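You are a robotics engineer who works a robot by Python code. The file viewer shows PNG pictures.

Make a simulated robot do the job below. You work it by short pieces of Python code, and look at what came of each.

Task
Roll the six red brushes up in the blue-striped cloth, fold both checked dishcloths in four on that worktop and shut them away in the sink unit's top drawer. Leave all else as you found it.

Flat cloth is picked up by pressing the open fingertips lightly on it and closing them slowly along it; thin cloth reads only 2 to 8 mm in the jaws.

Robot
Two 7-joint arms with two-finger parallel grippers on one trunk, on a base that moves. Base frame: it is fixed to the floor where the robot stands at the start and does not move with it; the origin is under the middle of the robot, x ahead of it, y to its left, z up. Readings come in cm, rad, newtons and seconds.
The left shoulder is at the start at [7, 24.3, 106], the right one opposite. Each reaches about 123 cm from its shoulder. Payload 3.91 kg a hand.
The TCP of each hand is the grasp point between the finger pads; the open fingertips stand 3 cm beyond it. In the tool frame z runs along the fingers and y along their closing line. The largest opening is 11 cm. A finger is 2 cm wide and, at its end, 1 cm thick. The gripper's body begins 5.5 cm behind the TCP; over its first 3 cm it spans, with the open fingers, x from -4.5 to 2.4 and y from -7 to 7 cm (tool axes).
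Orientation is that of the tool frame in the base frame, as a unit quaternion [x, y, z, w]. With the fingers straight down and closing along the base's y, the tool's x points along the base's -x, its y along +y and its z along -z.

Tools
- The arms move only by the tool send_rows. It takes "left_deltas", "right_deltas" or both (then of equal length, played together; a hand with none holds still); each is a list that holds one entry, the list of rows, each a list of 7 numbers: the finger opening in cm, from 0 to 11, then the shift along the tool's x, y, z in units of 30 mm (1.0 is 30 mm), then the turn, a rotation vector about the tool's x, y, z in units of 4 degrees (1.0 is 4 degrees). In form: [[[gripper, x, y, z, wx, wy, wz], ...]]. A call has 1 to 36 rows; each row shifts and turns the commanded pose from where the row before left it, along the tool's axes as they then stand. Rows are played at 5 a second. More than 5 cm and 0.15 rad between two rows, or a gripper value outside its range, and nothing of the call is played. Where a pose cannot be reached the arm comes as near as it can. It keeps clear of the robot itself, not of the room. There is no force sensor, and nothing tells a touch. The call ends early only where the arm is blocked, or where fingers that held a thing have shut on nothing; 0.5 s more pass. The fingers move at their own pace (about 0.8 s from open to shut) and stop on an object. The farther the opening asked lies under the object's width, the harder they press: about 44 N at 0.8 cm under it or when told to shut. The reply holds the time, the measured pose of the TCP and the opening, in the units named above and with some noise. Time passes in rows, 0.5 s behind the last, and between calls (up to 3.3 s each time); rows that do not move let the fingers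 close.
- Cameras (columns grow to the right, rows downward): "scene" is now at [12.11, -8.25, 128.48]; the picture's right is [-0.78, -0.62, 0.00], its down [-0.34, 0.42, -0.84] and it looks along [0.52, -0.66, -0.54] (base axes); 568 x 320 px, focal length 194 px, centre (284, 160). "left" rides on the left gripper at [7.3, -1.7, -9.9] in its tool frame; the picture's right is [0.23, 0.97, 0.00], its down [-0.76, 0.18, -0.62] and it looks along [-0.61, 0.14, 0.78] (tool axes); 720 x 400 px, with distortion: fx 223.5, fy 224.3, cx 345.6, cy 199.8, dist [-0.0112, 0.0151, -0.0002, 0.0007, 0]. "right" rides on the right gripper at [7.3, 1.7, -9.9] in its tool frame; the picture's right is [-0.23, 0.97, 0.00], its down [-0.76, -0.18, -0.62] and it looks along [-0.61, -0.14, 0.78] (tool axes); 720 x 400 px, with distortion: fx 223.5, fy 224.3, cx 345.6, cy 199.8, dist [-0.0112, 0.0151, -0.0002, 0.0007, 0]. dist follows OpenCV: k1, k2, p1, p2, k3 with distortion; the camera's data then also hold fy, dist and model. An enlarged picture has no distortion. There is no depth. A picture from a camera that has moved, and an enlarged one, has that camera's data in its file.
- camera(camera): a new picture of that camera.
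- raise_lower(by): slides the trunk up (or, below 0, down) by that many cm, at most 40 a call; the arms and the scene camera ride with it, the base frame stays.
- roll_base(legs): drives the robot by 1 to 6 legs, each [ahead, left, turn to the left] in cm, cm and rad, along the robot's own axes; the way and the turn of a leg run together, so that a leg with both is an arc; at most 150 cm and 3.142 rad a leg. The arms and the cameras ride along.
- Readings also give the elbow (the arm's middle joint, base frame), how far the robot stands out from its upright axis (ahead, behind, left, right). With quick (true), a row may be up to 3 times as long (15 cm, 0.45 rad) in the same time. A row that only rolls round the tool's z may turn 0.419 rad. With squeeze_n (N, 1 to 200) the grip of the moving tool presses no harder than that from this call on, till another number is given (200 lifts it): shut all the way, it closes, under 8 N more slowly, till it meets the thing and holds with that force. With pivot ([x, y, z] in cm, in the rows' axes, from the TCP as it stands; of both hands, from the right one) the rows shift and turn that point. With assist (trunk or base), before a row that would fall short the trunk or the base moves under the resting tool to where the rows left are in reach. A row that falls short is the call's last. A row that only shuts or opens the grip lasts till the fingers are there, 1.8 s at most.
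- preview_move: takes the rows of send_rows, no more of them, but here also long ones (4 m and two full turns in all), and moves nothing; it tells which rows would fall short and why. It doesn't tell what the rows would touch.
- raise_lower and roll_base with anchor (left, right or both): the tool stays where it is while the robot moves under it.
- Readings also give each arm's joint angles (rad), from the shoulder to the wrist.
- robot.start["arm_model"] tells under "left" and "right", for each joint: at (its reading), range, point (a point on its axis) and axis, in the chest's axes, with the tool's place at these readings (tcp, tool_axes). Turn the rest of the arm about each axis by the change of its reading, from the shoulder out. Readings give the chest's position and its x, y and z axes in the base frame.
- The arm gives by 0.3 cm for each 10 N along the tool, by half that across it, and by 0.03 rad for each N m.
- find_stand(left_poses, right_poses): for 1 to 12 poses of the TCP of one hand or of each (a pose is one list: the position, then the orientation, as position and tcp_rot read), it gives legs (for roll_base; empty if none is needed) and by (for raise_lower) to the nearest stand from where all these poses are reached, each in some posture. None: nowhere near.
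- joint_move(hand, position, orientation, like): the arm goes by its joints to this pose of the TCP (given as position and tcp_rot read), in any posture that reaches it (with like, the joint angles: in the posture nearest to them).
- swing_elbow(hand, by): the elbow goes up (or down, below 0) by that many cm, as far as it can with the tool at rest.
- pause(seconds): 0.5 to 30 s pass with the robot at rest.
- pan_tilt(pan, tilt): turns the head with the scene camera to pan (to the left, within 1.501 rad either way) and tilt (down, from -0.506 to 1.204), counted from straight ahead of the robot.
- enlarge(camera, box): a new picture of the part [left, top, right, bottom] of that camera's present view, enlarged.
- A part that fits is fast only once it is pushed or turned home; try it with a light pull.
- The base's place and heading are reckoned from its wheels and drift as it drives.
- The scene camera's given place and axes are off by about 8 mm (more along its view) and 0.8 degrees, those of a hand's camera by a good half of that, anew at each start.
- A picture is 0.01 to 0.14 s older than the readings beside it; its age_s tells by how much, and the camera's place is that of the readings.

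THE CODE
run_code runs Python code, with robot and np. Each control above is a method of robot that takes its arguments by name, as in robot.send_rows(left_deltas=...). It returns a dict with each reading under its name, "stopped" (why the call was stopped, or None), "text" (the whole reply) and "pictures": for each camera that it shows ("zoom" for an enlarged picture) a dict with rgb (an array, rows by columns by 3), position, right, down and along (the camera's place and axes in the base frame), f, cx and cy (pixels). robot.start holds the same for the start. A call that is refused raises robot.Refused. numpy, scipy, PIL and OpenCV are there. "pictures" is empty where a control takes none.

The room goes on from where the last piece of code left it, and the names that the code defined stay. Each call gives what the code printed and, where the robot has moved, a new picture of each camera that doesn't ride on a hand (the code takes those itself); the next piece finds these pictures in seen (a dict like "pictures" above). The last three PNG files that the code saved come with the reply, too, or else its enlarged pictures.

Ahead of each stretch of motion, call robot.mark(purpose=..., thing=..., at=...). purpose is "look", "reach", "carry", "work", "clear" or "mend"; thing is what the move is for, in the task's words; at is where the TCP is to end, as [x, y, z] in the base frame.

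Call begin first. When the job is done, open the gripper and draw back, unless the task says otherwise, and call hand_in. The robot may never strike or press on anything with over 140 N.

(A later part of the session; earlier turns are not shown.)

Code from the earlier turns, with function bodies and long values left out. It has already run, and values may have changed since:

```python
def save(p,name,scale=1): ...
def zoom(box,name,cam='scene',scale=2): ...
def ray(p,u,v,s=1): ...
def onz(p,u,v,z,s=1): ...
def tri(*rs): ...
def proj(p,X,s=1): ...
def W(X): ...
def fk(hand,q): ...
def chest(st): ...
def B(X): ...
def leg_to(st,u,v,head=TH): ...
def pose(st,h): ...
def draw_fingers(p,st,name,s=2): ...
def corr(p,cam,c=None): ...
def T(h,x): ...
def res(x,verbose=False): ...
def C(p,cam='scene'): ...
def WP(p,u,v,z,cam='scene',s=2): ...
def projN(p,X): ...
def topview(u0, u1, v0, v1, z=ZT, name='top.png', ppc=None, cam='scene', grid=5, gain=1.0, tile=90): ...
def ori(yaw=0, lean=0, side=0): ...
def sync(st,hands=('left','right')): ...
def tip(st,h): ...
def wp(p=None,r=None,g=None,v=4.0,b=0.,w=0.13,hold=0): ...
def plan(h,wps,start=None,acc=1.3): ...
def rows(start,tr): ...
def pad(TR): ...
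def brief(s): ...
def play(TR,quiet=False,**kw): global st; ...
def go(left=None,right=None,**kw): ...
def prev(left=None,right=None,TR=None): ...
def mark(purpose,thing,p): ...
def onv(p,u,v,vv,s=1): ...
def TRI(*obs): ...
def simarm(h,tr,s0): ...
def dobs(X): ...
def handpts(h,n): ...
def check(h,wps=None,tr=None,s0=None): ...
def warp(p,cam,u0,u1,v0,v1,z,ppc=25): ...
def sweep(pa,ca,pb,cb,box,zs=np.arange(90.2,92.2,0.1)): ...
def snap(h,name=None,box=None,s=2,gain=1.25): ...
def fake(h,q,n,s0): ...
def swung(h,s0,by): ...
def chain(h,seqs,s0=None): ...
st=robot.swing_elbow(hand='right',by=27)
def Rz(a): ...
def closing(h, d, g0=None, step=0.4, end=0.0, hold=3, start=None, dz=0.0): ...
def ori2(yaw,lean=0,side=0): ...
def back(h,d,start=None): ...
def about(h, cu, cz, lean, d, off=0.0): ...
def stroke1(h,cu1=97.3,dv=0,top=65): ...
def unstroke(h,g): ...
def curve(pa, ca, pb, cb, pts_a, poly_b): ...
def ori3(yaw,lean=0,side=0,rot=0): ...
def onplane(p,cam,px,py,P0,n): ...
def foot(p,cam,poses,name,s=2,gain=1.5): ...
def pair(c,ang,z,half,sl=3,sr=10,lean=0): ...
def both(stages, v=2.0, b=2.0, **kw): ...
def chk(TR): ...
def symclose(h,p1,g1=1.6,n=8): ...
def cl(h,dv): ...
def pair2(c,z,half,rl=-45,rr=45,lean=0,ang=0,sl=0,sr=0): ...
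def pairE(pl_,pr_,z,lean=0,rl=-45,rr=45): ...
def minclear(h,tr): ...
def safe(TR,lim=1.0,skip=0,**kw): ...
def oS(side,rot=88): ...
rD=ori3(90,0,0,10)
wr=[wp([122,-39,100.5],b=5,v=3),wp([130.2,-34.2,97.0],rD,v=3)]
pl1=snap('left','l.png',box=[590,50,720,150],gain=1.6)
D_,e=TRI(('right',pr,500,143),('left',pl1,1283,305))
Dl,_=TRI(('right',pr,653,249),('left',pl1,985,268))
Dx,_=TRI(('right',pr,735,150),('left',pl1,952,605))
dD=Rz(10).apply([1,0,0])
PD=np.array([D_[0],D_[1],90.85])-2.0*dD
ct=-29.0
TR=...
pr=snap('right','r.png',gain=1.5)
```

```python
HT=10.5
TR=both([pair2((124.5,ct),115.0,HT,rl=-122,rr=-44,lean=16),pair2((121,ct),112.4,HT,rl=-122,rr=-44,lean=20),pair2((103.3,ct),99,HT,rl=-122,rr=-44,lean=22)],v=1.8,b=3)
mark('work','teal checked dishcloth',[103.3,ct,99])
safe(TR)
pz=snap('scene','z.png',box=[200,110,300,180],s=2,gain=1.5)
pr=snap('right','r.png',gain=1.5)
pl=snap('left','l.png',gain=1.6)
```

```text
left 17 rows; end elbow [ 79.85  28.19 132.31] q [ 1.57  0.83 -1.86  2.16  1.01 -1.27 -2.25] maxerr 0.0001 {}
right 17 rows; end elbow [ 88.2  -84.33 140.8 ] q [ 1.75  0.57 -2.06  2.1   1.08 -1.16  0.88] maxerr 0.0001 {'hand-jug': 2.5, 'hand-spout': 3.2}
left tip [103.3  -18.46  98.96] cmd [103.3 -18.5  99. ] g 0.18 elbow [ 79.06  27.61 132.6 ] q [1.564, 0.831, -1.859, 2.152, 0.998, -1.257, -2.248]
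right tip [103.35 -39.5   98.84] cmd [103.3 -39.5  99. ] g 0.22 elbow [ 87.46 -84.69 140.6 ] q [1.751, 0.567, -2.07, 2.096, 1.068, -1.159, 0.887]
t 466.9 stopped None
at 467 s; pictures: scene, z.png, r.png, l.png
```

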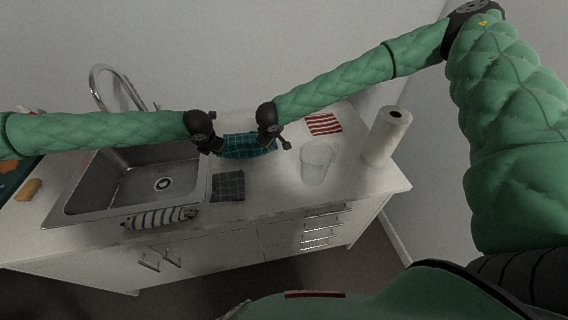

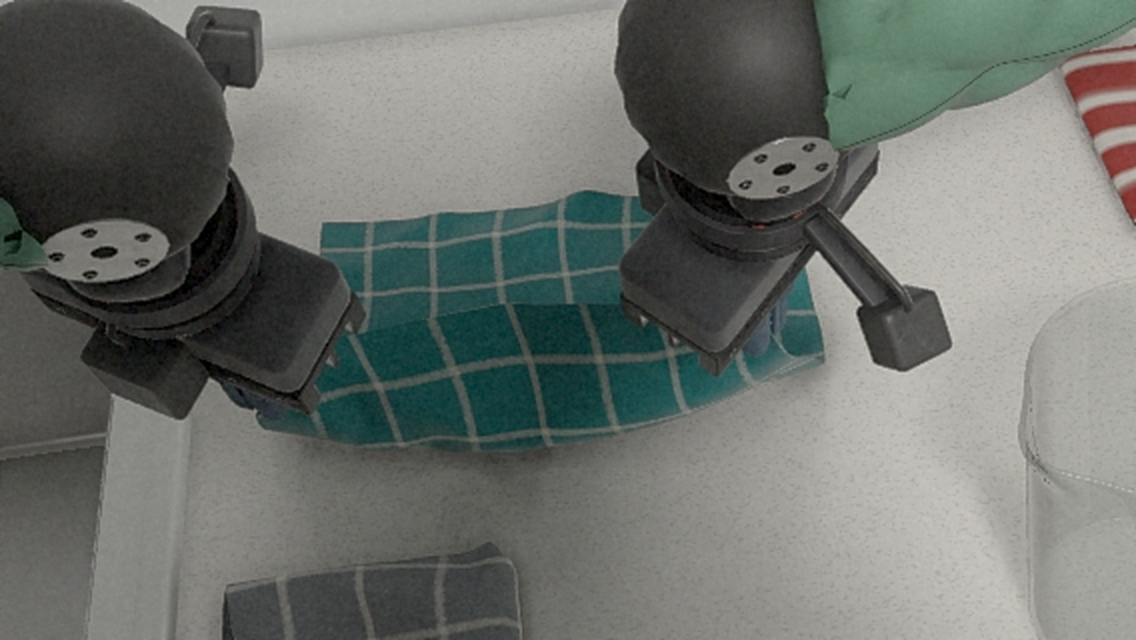

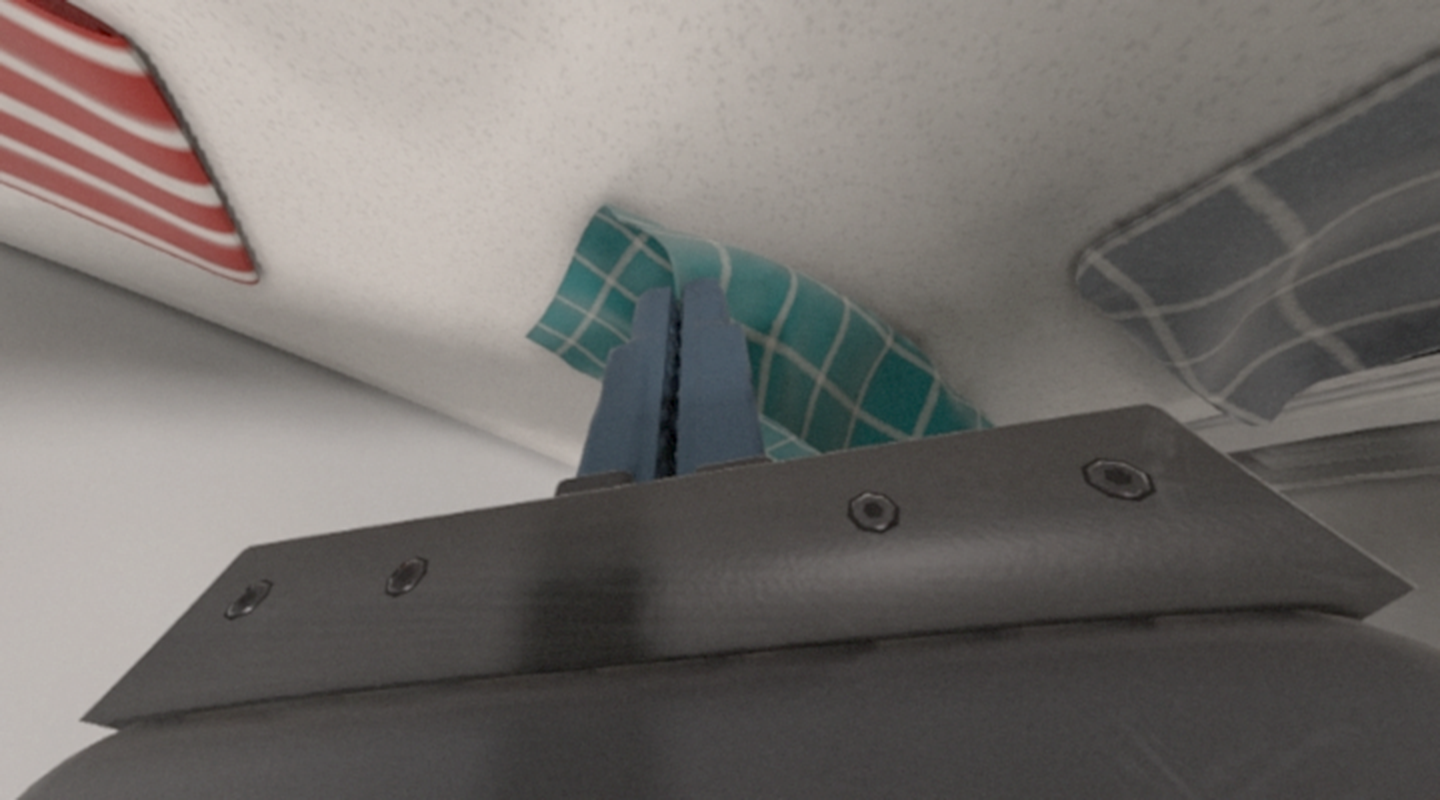

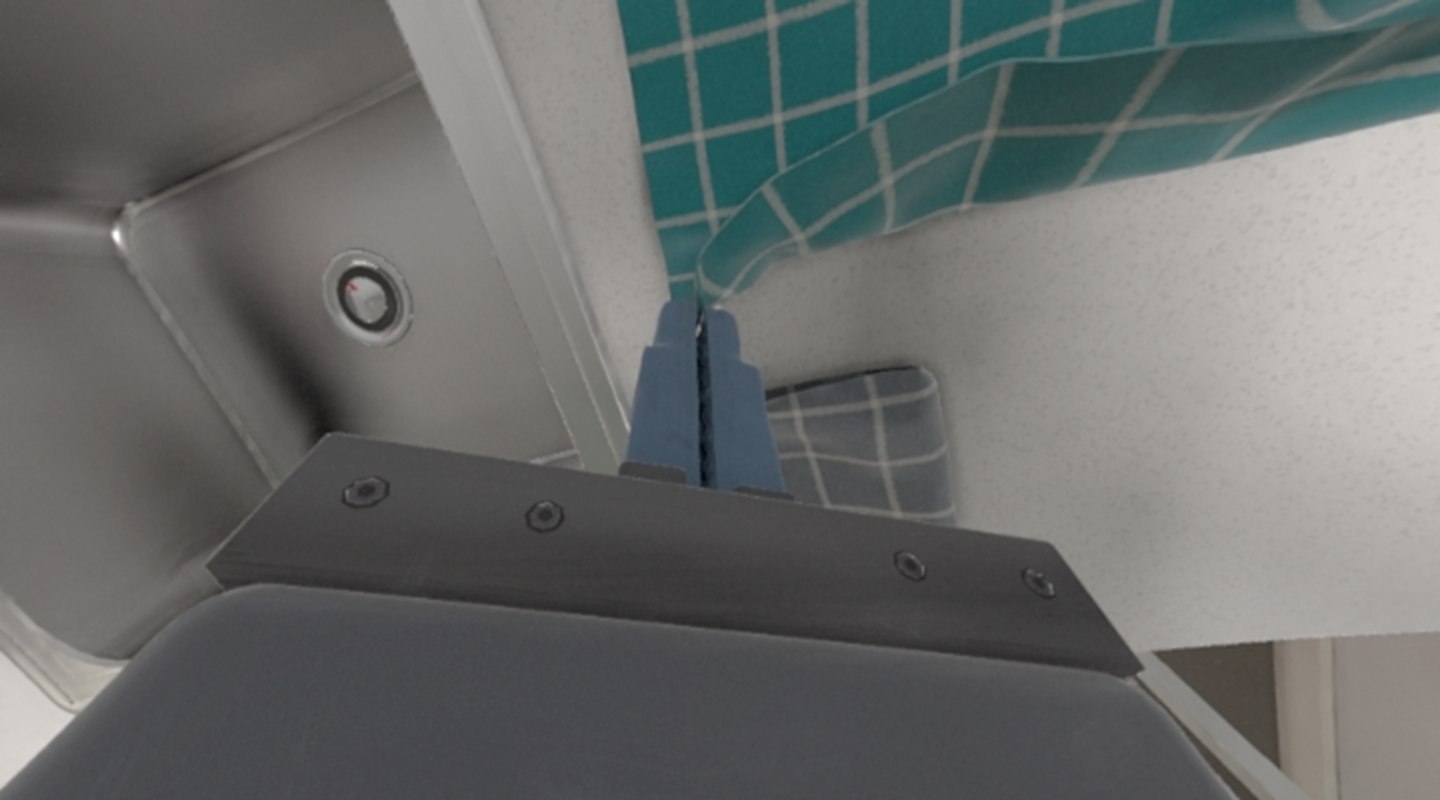

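```python
cL=WP(pz,321,223,91.15); cR=WP(pr,527,335,91.15,'right'); print(cL,cR,np.linalg.norm(cL-cR))
for px,py in ((366,222),(432,214),(497,210),(565,198),(628,196),(320,250)): print(np.round(WP(pz,px,py,91.2),1),end=' ')
print()
for px,py in ((628,60),(642,150),(657,224),(668,279)): print(np.round(WP(pl,px,py,91.2,'left'),1),end=' ')
print()
for px,py in ((540,322),(556,295),(575,256),(597,212)): print(np.round(WP(pr,px,py,91.2,'right'),1),end=' ')
```

```text
[123.35 -18.36  91.15] [120.5  -43.82  91.15] 25.622265591339886
[122.9 -20.8  91.2] [122.9 -24.3  91.2] [122.6 -27.7  91.2] [122.9 -31.4  91.2] [122.4 -34.8  91.2] [121.1 -18.4  91.2] 
[114.1 -18.   91.2] [110.7 -17.4  91.2] [107.6 -17.1  91.2] [105.  -16.8  91.2] 
[118.4 -43.4  91.2] [115.2 -43.3  91.2] [111.7 -43.2  91.2] [108.5 -43.2  91.2]
at 467 s; pictures: none, as the robot has not moved
```

```python
tl=np.array([122.3,-19.95]); tr_=np.array([119.3,-41.15]); kw=dict(rl=-124,rr=-48)
TR=both([pairE(tl+[-13,1.1],tr_+[-12.2,1.2],100,14,**kw),pairE(tl+[-5.2,0.45],tr_+[-5.0,0.45],98.3,2,**kw),pairE(tl+[-1.0,0.1],tr_+[-1.0,0.1],94.6,-4,**kw),pairE(tl,tr_,91.9,-2,**kw)],v=1.5,b=3)
mark('work','teal checked dishcloth',[121,-30.5,92])
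safe(TR)
pz=snap('scene','z.png',box=[210,115,295,170],s=2,gain=1.5)
pr=snap('right','r.png',box=[230,60,550,240],gain=1.5)
pl=snap('left','l.png',box=[230,60,550,240],gain=1.6)
```

```text
left 16 rows; end elbow [ 88.91  14.72 128.51] q [ 1.48  0.53 -1.8   1.39  1.57 -1.31 -2.87] maxerr 0.0001 {}
right 16 rows; end elbow [ 91.58 -77.54 133.77] q [ 1.6   0.44 -1.98  1.45  1.68 -1.19  0.26] maxerr 0.0001 {'hand-jug': 2.9, 'hand-spout': 3.8}
left tip [122.43 -19.97  91.87] cmd [122.3  -19.95  91.9 ] g 0.18 elbow [ 88.24  14.42 128.9 ] q [1.485, 0.532, -1.799, 1.403, 1.555, -1.304, -2.866]
right tip [119.36 -41.08  91.86] cmd [119.3  -41.15  91.9 ] g 0.22 elbow [ 90.9  -78.39 133.8 ] q [1.597, 0.442, -1.981, 1.466, 1.66, -1.185, 0.269]
t 471.3 stopped None
at 471 s; pictures: scene, z.png, r.png, l.png
```

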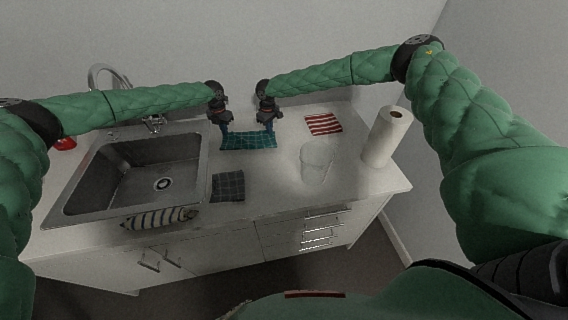

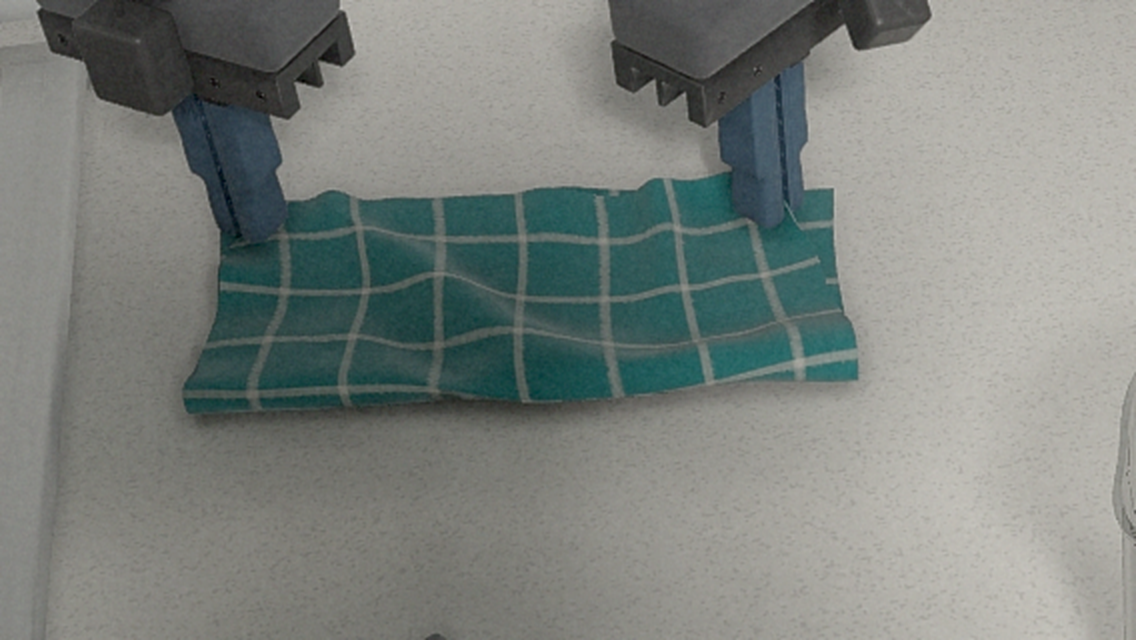

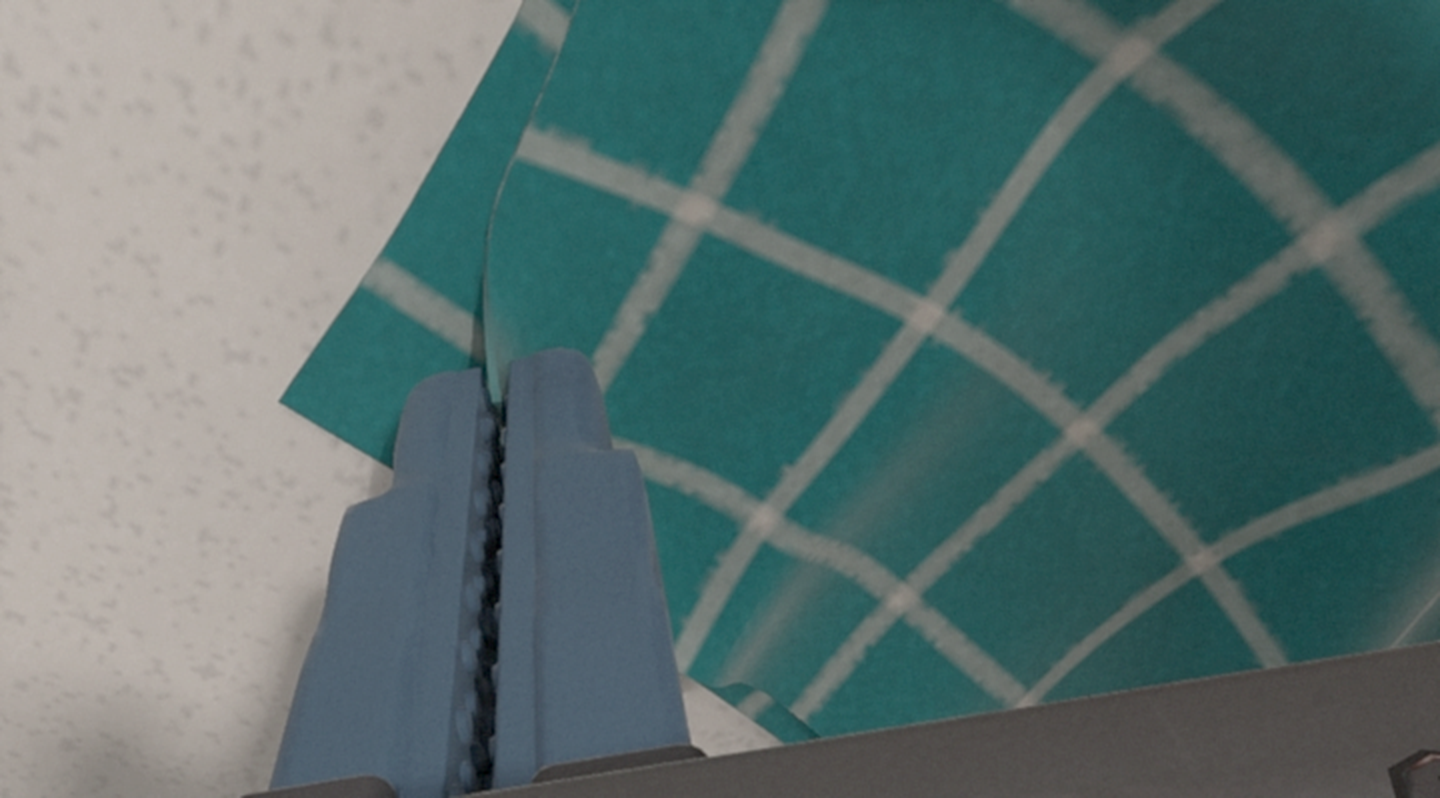

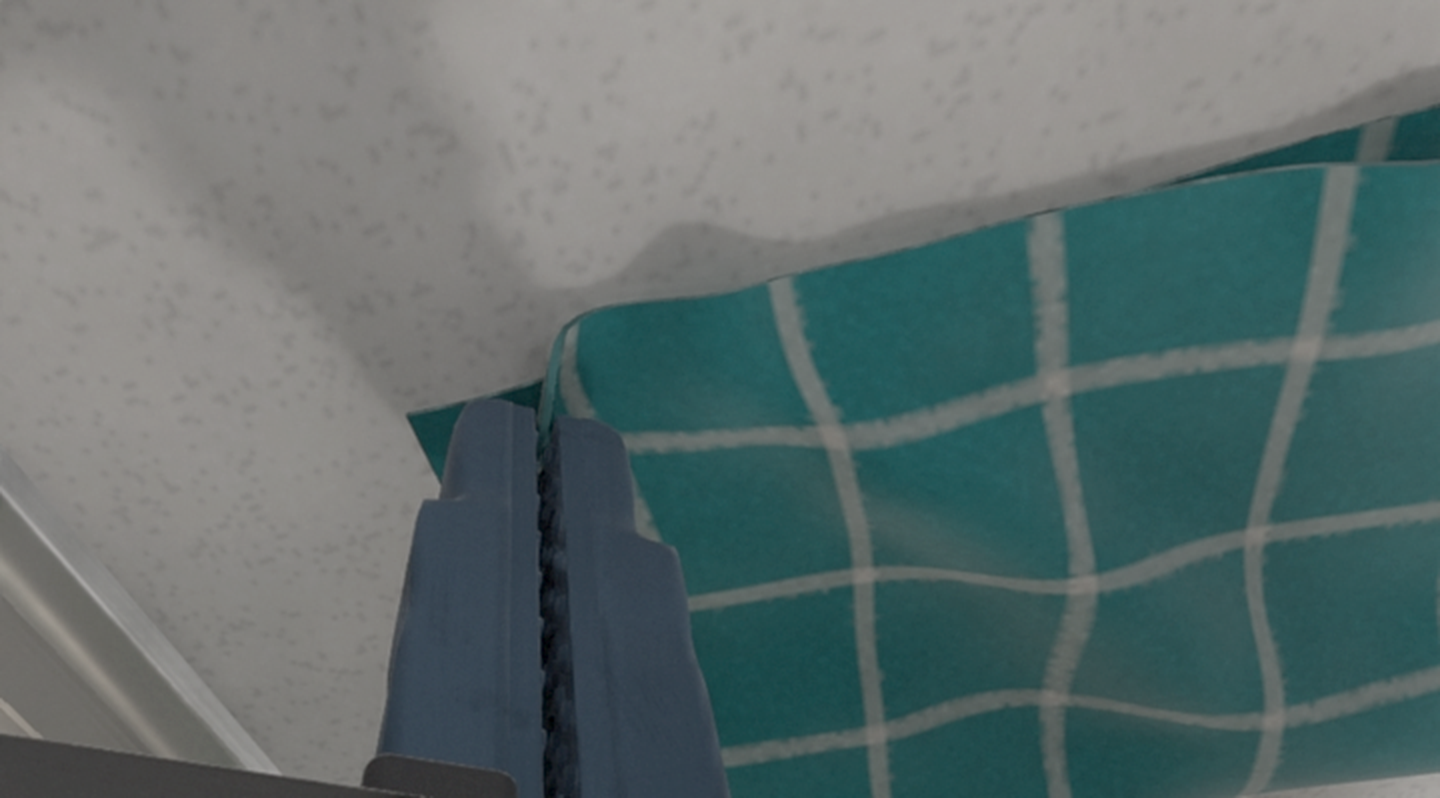

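```python
pd=snap('scene','z.png',box=[250,190,400,270],s=2,gain=1.5)
print(st['text'])
```

```text
time: 471.3
left_position: [105.44, -65.52, 94.87]
left_tcp_rot: [0.879, -0.476, -0.015, 0.001]
left_grip_width: 0.18
left_joint angles: [1.485, 0.532, -1.799, 1.403, 1.555, -1.304, -2.866]
left_elbow: [87.0, -20.6, 128.9]
right_position: [94.48, -83.84, 94.86]
right_tcp_rot: [-0.169, 0.985, 0.01, -0.011]
right_grip_width: 0.22
right_joint angles: [1.597, 0.442, -1.981, 1.466, 1.66, -1.185, 0.269]
right_elbow: [53.8, -107.3, 133.8]
left joints allow a turn about the tool's z of: [0.0, -5.76]
right joints allow a turn about the tool's z of: [2.793, -3.142]
trunk travel left (down, up): [-78.5, 15.5]
robot x, y, heading: [17.4, -44.64, -0.391]
stands out: [99.0, 27.0, 58.0, 54.0]
chest position: [19.07, -45.13, 133.85]
chest axes: [[0.9252, -0.3792, -0.012], [0.3792, 0.9253, -0.0004], [0.0113, -0.0042, 0.9999]]
head pan, tilt: [-0.201, 0.85]
at 471 s; pictures: z.png
```

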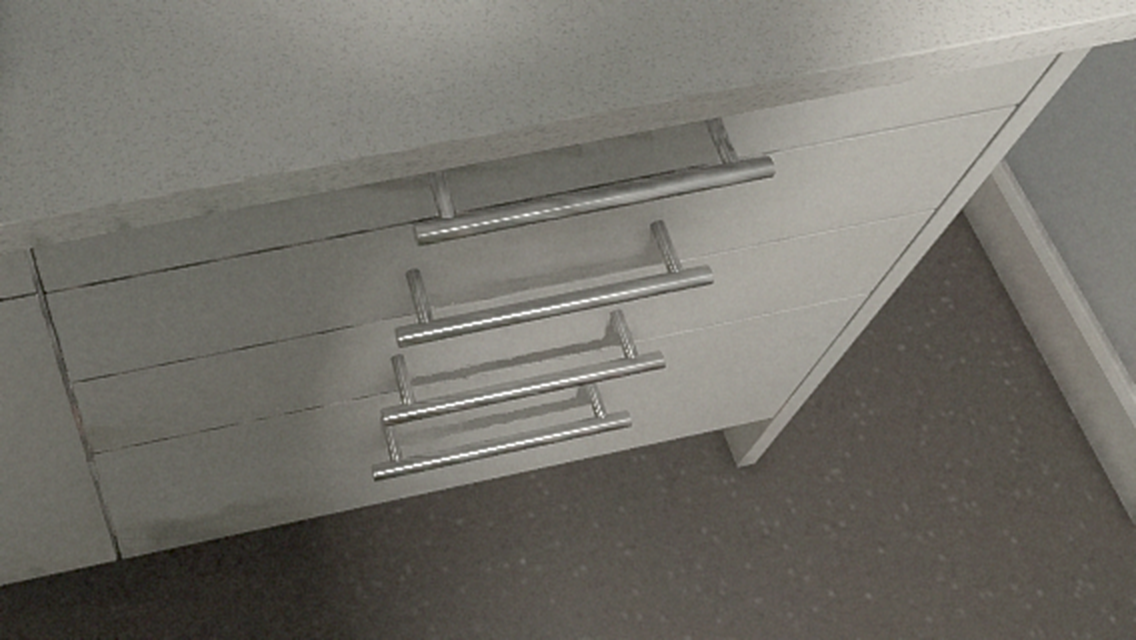

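```python
rl=ori3(-90,0,0,-124); rr=ori3(90,0,0,-48)
pl_=np.array([122.3,-19.9,91.85]); pr_=np.array([119.25,-41.5,91.85])
dl=Rz(-124).apply([1,0,0]); dr=-Rz(-48).apply([1,0,0])   # inward
wl=[wp(pl_,rl,v=0.5),wp(pl_-dl*0.7,g=1.5,v=0.4),wp(pl_-dl*1.4+[0,0,0.2],g=3.0,v=0.4,hold=1),wp(pl_-dl*1.6+[0,0,2],v=1.5)]
wr=[wp(pr_,rr,v=0.5),wp(pr_-dr*0.7,g=1.5,v=0.4),wp(pr_-dr*1.4+[0,0,0.2],g=3.0,v=0.4,hold=1),wp(pr_-dr*1.6+[0,0,2],v=1.5)]
mark('clear','teal checked dishcloth',[121,-30.5,104])
if safe({'left':plan('left',wl),'right':plan('right',wr)},quiet=True):
    st=robot.raise_lower(by=10); sync(st); brief(st)
pz=snap('scene','z.png',box=[215,125,295,180],s=2,gain=1.5)
pl=snap('left','l.png',gain=1.6)
pr=snap('right','r.png',gain=1.5)
```

```text
left 9 rows; end elbow [ 88.62  15.98 129.56] q [ 1.51  0.55 -1.79  1.41  1.55 -1.31 -2.87] maxerr 0.0001 {}
right 9 rows; end elbow [ 91.22 -79.19 134.9 ] q [ 1.62  0.47 -1.98  1.48  1.65 -1.19  0.26] maxerr 0.0001 {}
left tip [123.31 -18.58 103.67] cmd [123.31 -18.58 103.67] g 2.97 elbow [ 87.77  15.52 140.2 ] q [1.513, 0.555, -1.806, 1.419, 1.55, -1.297, -2.869]
right tip [120.44 -42.62 103.69] cmd [120.44 -42.62 103.69] g 3.01 elbow [ 90.42 -79.56 145.3 ] q [1.63, 0.466, -1.99, 1.482, 1.656, -1.175, 0.26]
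t 475.3 stopped None
at 475 s; pictures: scene, z.png, l.png, r.png
```

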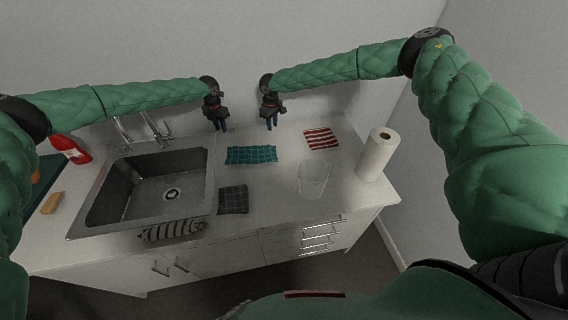

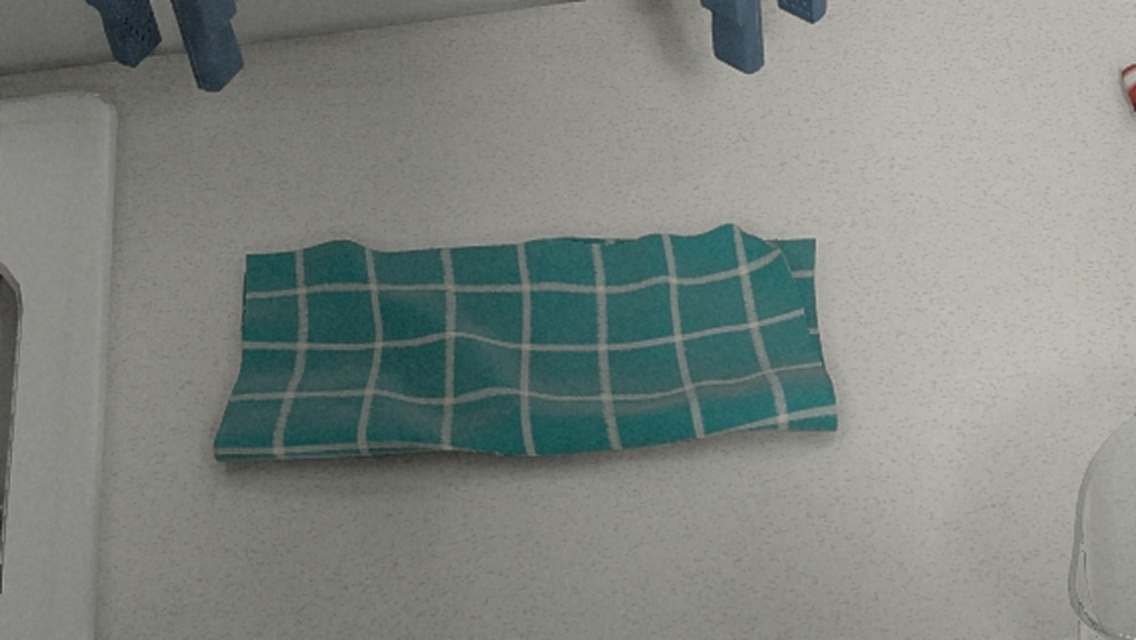

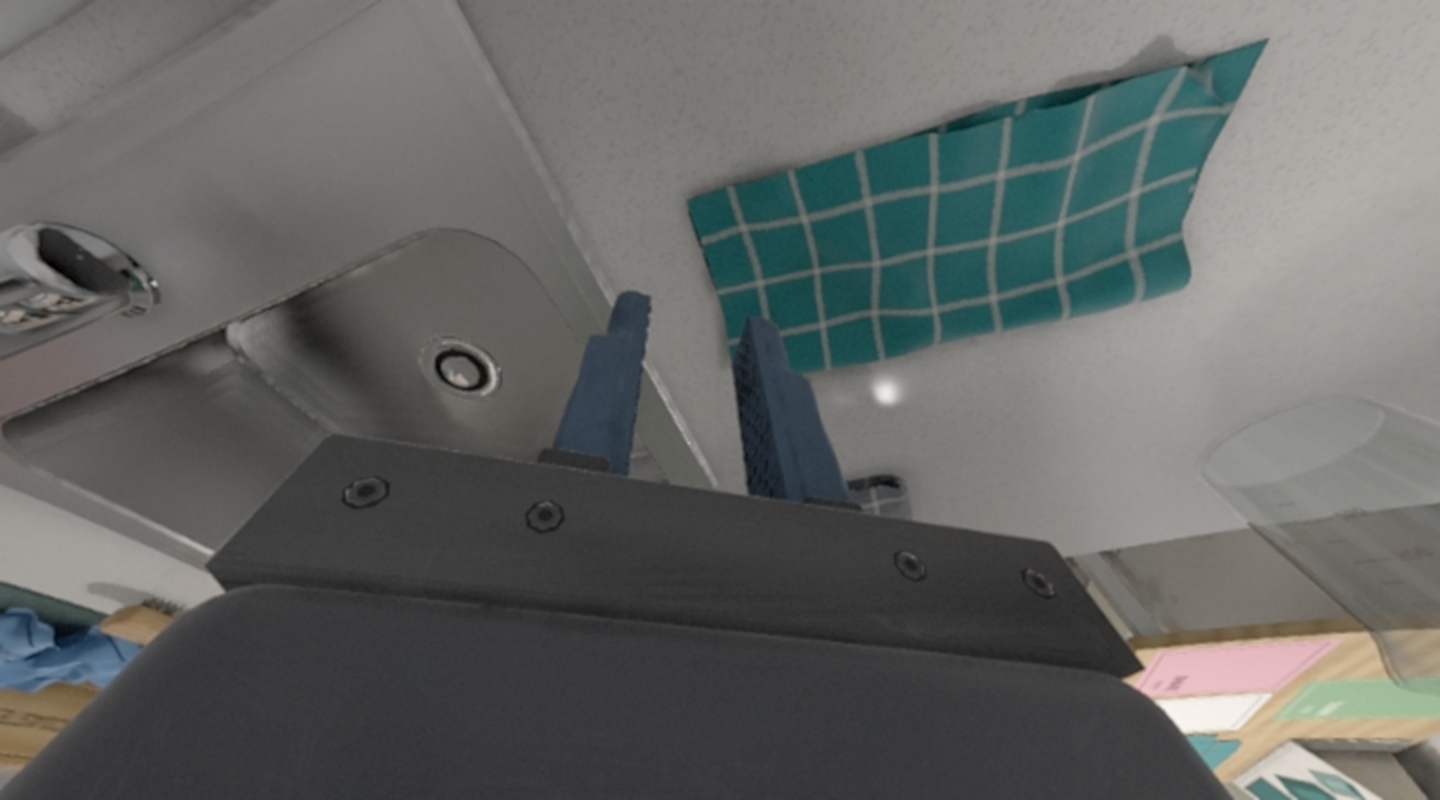

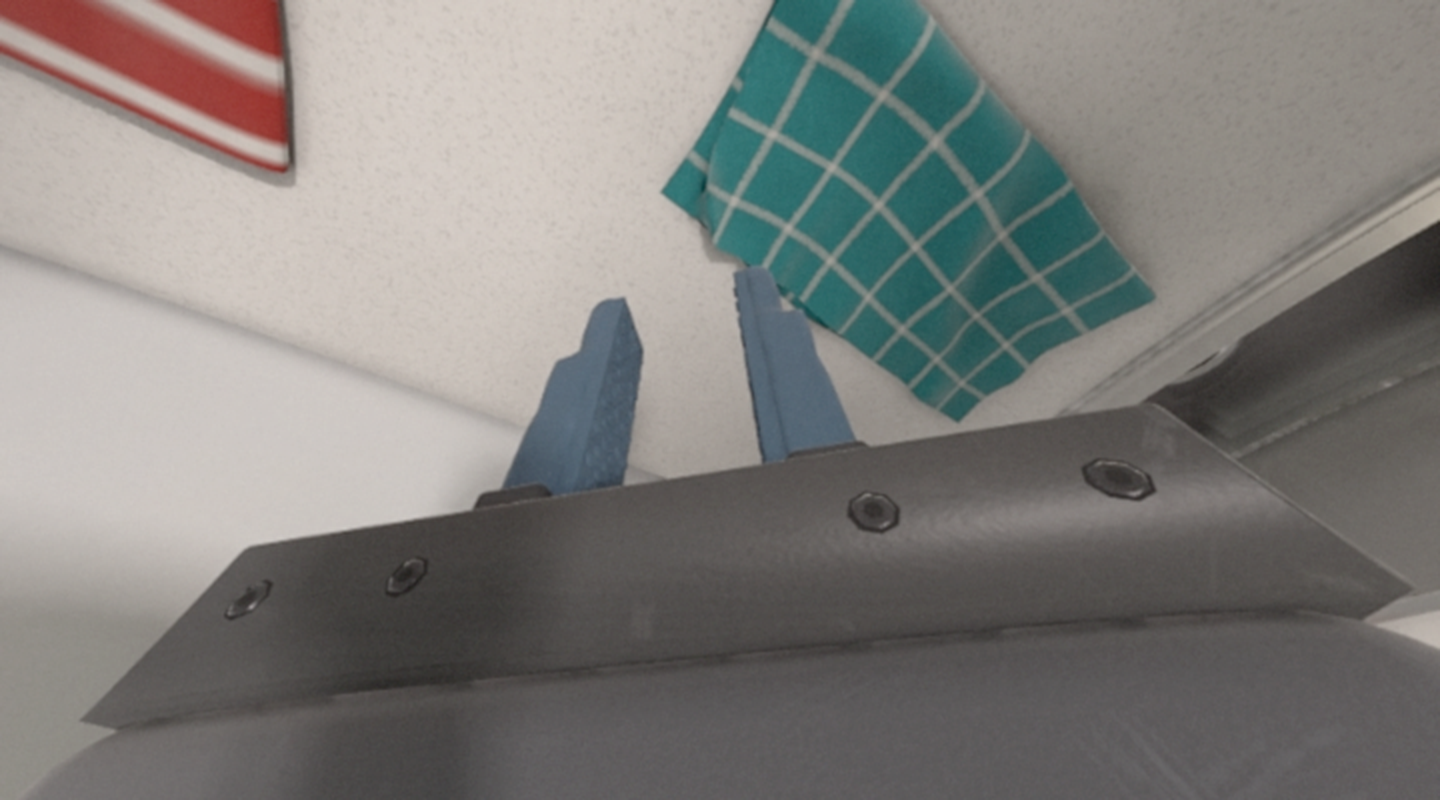

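```python
pr2=snap('right','r.png',box=[315,55,405,145],gain=1.7)
pl2=snap('left','l.png',box=[560,10,650,80],gain=1.8)
pz2=snap('scene','z.png',box=[262,139,282,153],s=2,gain=1.7)
for nm,a,b in (('far L',(246,255),(689,203)),('l1',(245,298),(701,243)),('l2',(241,346),(718,292))): print(nm,TRI(('scene',pz,*a),('left',pl,*b)))
for nm,a,b in (('far R',(816,239),(662,191)),('r2',(803,312),(730,112)),('near L',(215,455),(1156,295)),('l3',(228,398),(1087,331))): print(nm,TRI(('scene',pz,*a),('right',pr,*b)))
print(np.round(WP(pz,836,430,91.2),1),np.round(WP(pz,216,461,91.2),1))
```

```text
far L (array([123.93, -18.56,  91.82]), [0.08, 0.08])
l1 (array([121.61, -18.41,  91.41]), [0.05, 0.05])
l2 (array([118.54, -18.33,  91.55]), [0.09, 0.09])
far R (array([120.74, -44.02,  91.2 ]), [0.04, 0.04])
r2 (array([116.18, -42.77,  91.32]), [0.0, 0.0])
near L (array([111.95, -17.33,  92.18]), [0.08, 0.08])
l3 (array([115.22, -17.83,  91.84]), [0.06, 0.06])
[109.2 -43.1  91.2] [112.4 -17.2  91.2]
at 475 s; pictures: r.png, l.png, z.png
```

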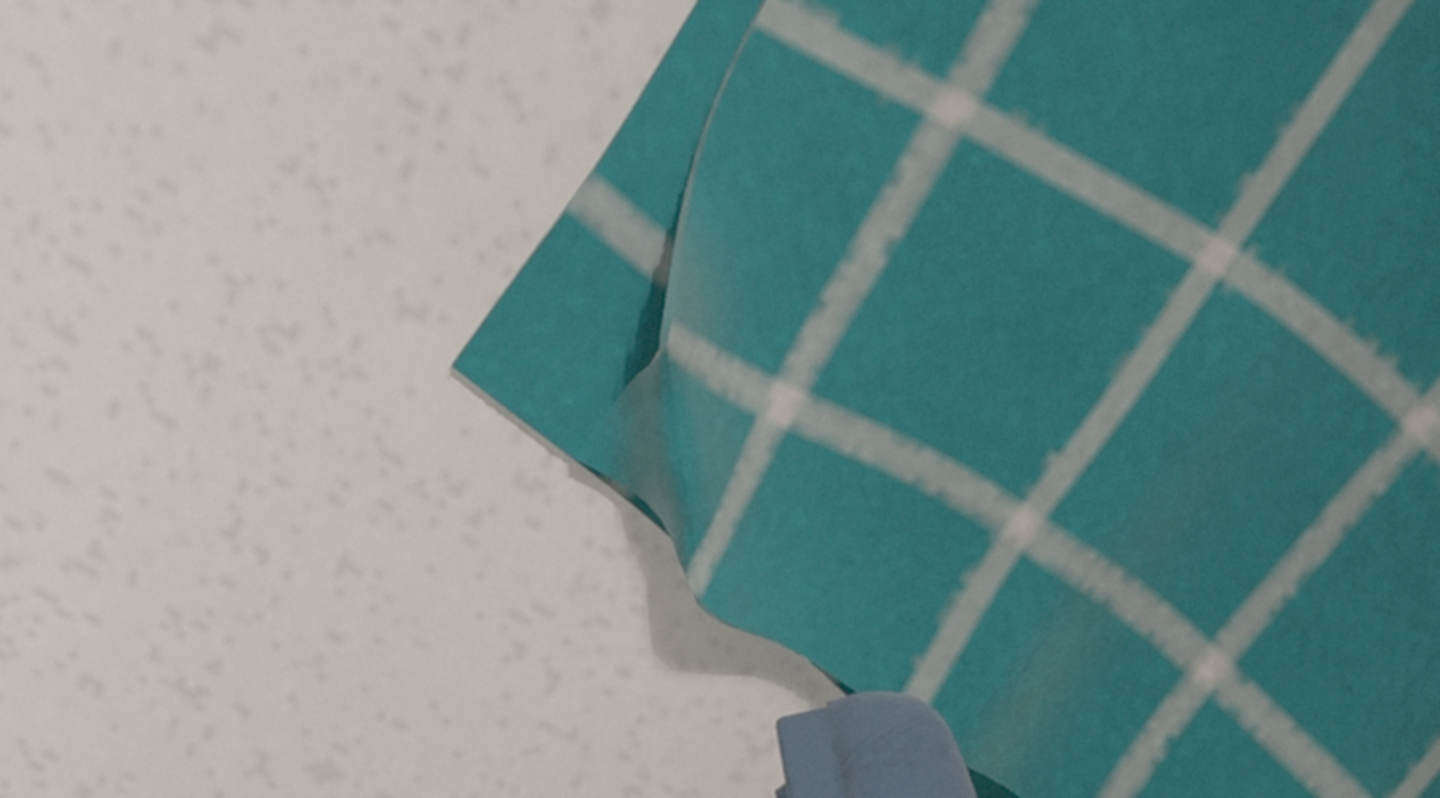

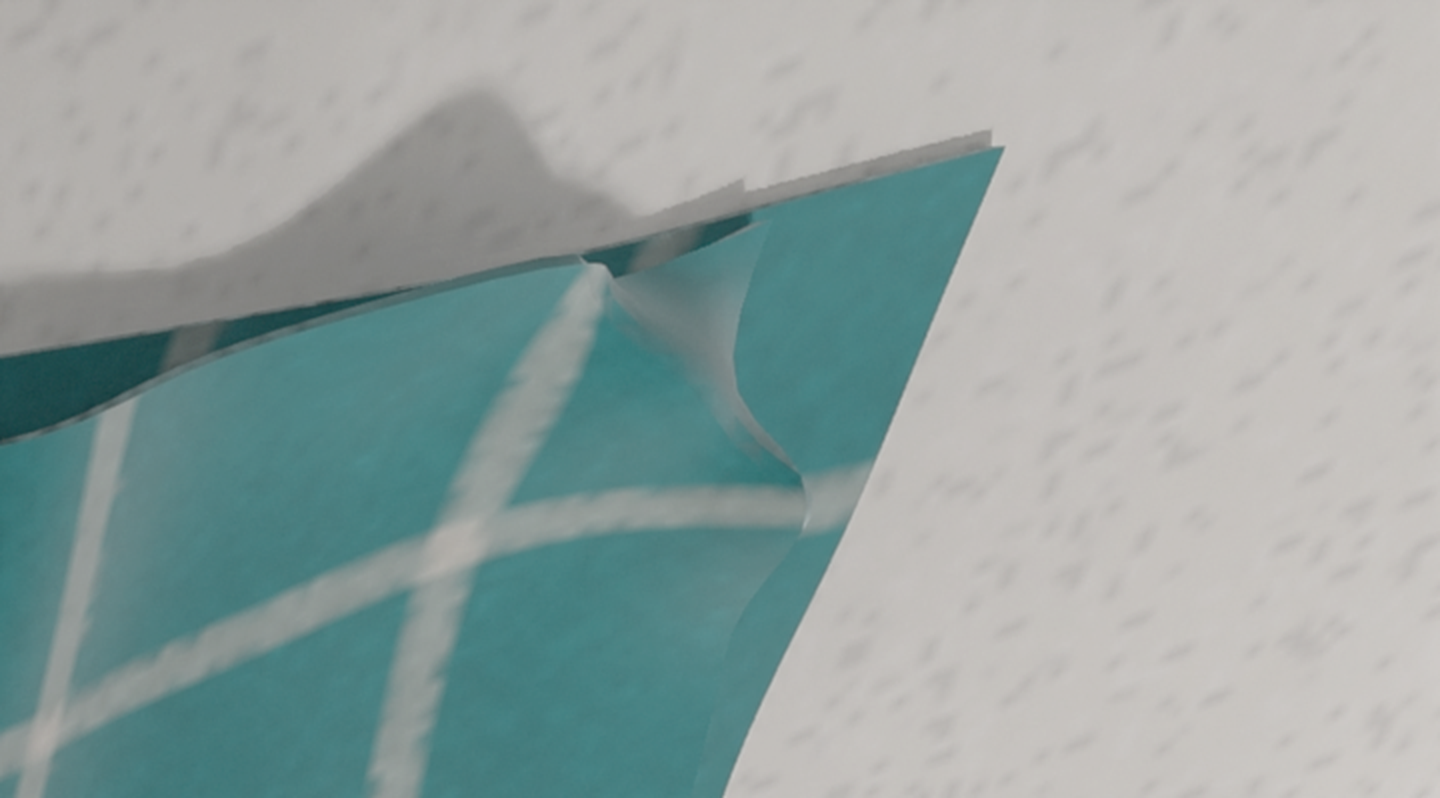

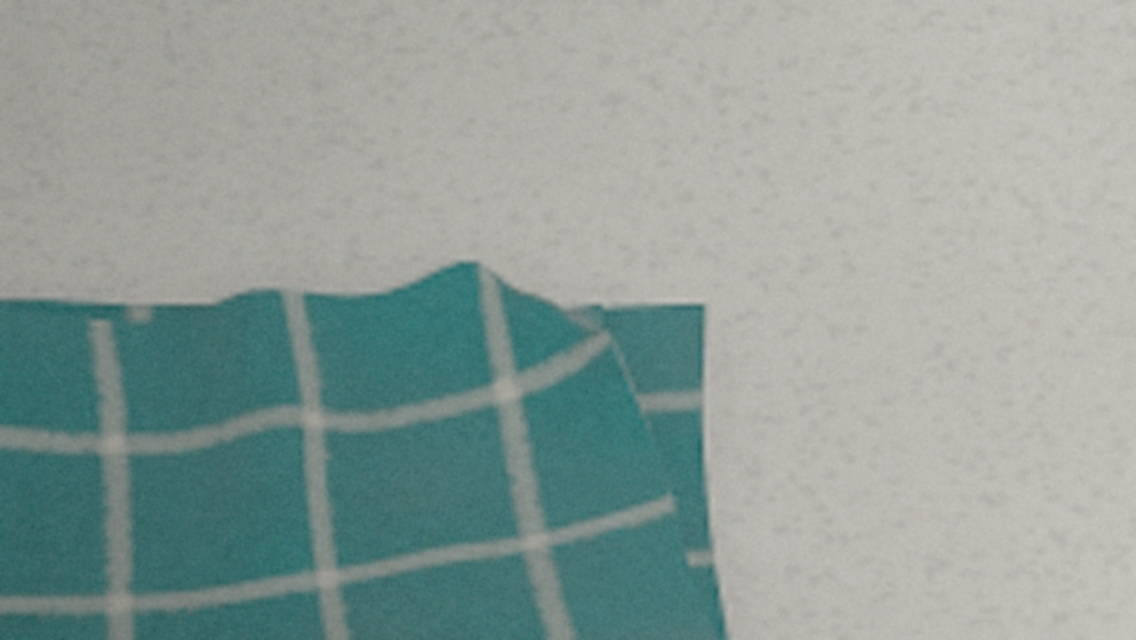

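```python
brief(st)
```

```text
left tip [123.31 -18.58 103.67] cmd [123.31 -18.58 103.67] g 2.97 elbow [ 87.77  15.52 140.2 ] q [1.513, 0.555, -1.806, 1.419, 1.55, -1.297, -2.869]
right tip [120.44 -42.62 103.69] cmd [120.44 -42.62 103.69] g 3.01 elbow [ 90.42 -79.56 145.3 ] q [1.63, 0.466, -1.99, 1.482, 1.656, -1.175, 0.26]
t 475.3 stopped None
at 475 s; pictures: none, as the robot has not moved
```

```python
ps=snap('scene','s.png')
pl=snap('left','l.png')
_=topview(80,135,0,-60,name='top.png')
```

```text
top.png px/cm 18.18 u=135-y/ppc v=0-x/ppc
at 475 s; pictures: s.png, l.png, top.png
```

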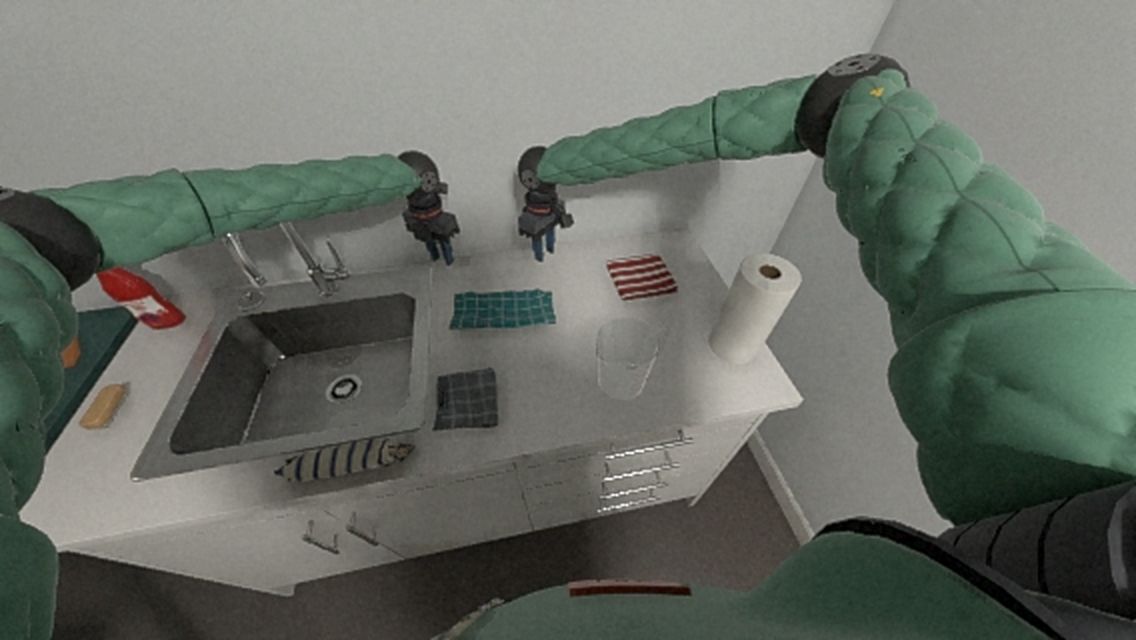

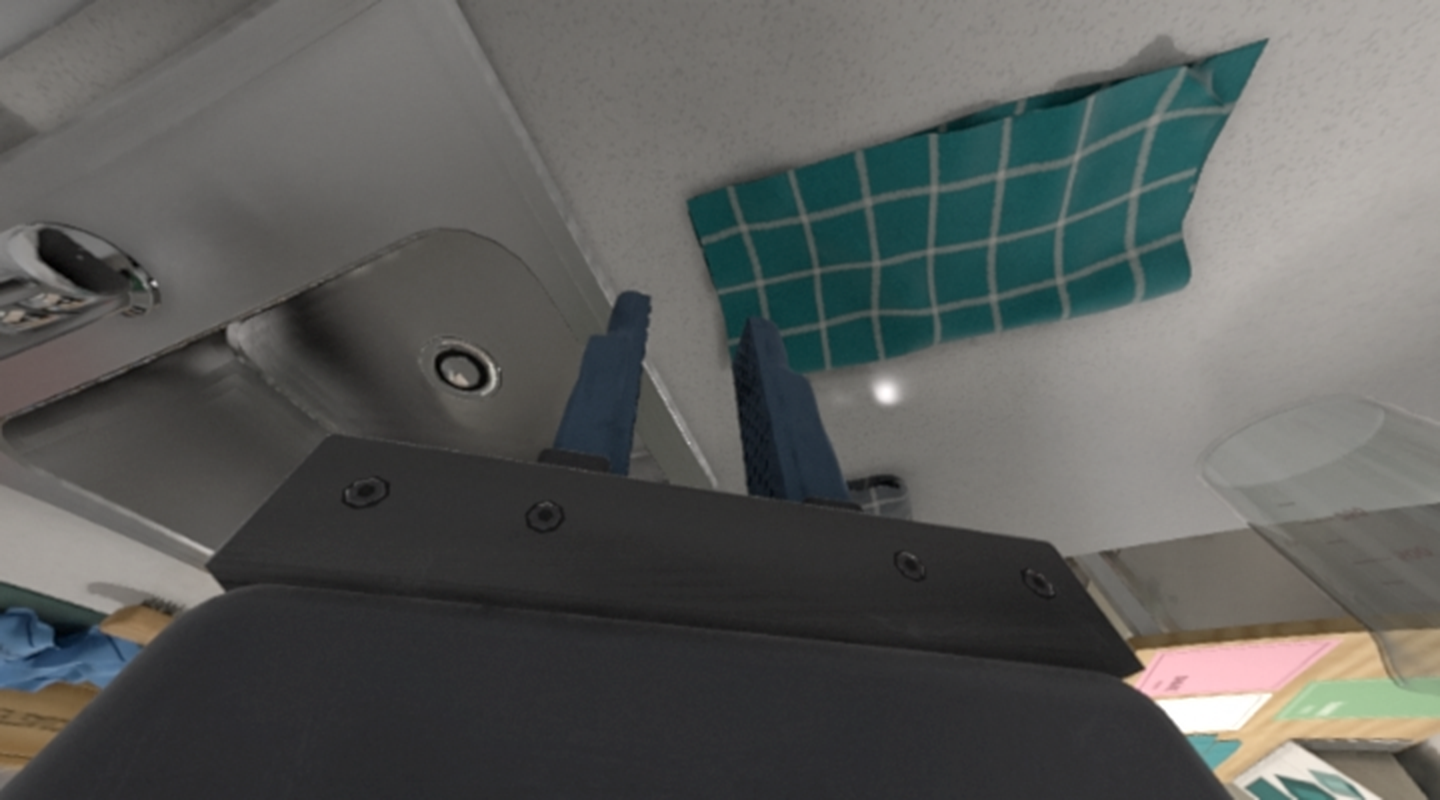

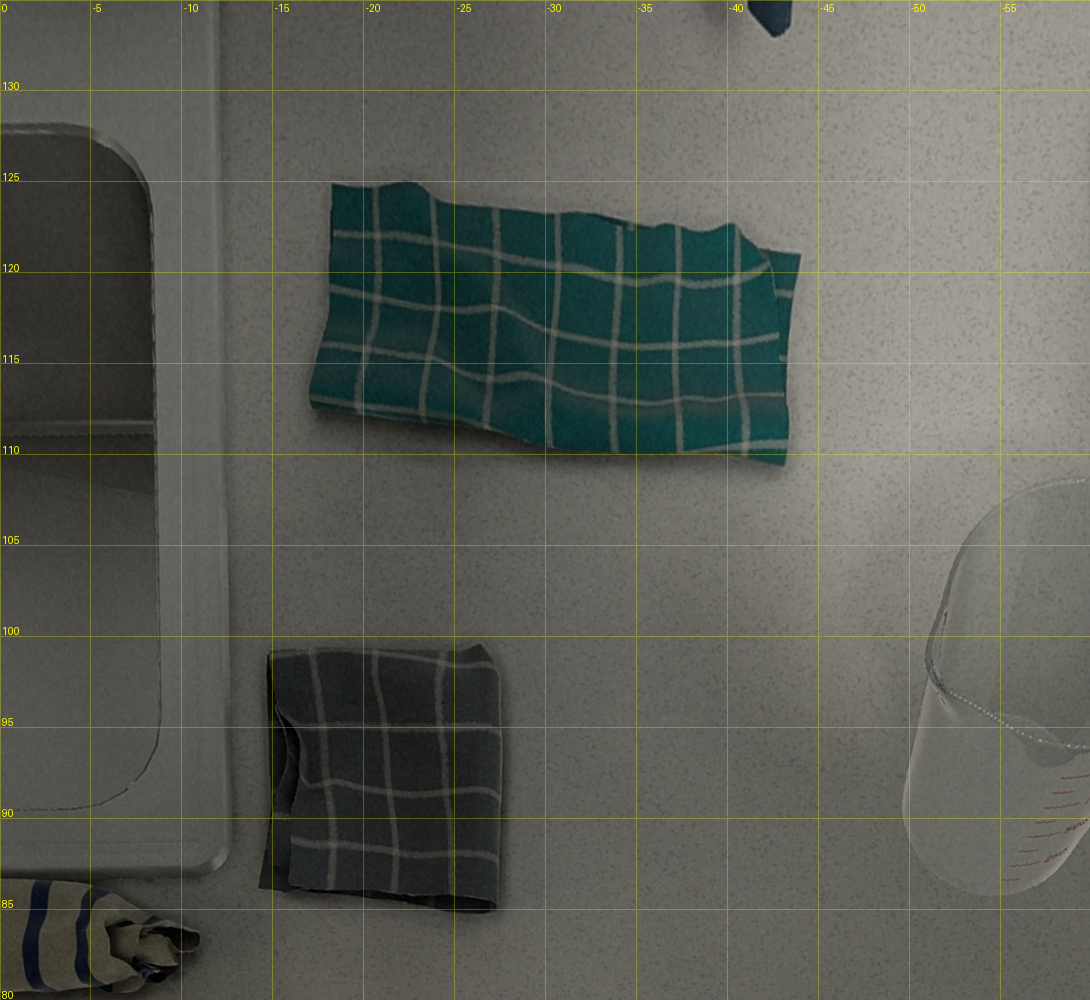

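```python
import linecache
print(closing.__code__.co_filename, oS.__code__.co_filename)
ks=[k for k in linecache.cache if k.startswith('<')]
print(ks[-30:])
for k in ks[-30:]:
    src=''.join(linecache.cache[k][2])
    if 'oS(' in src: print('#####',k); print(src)
pd2=snap('scene','d.png',box=[270,200,370,260],s=2)
```

```text
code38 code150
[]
at 475 s; pictures: d.png
```

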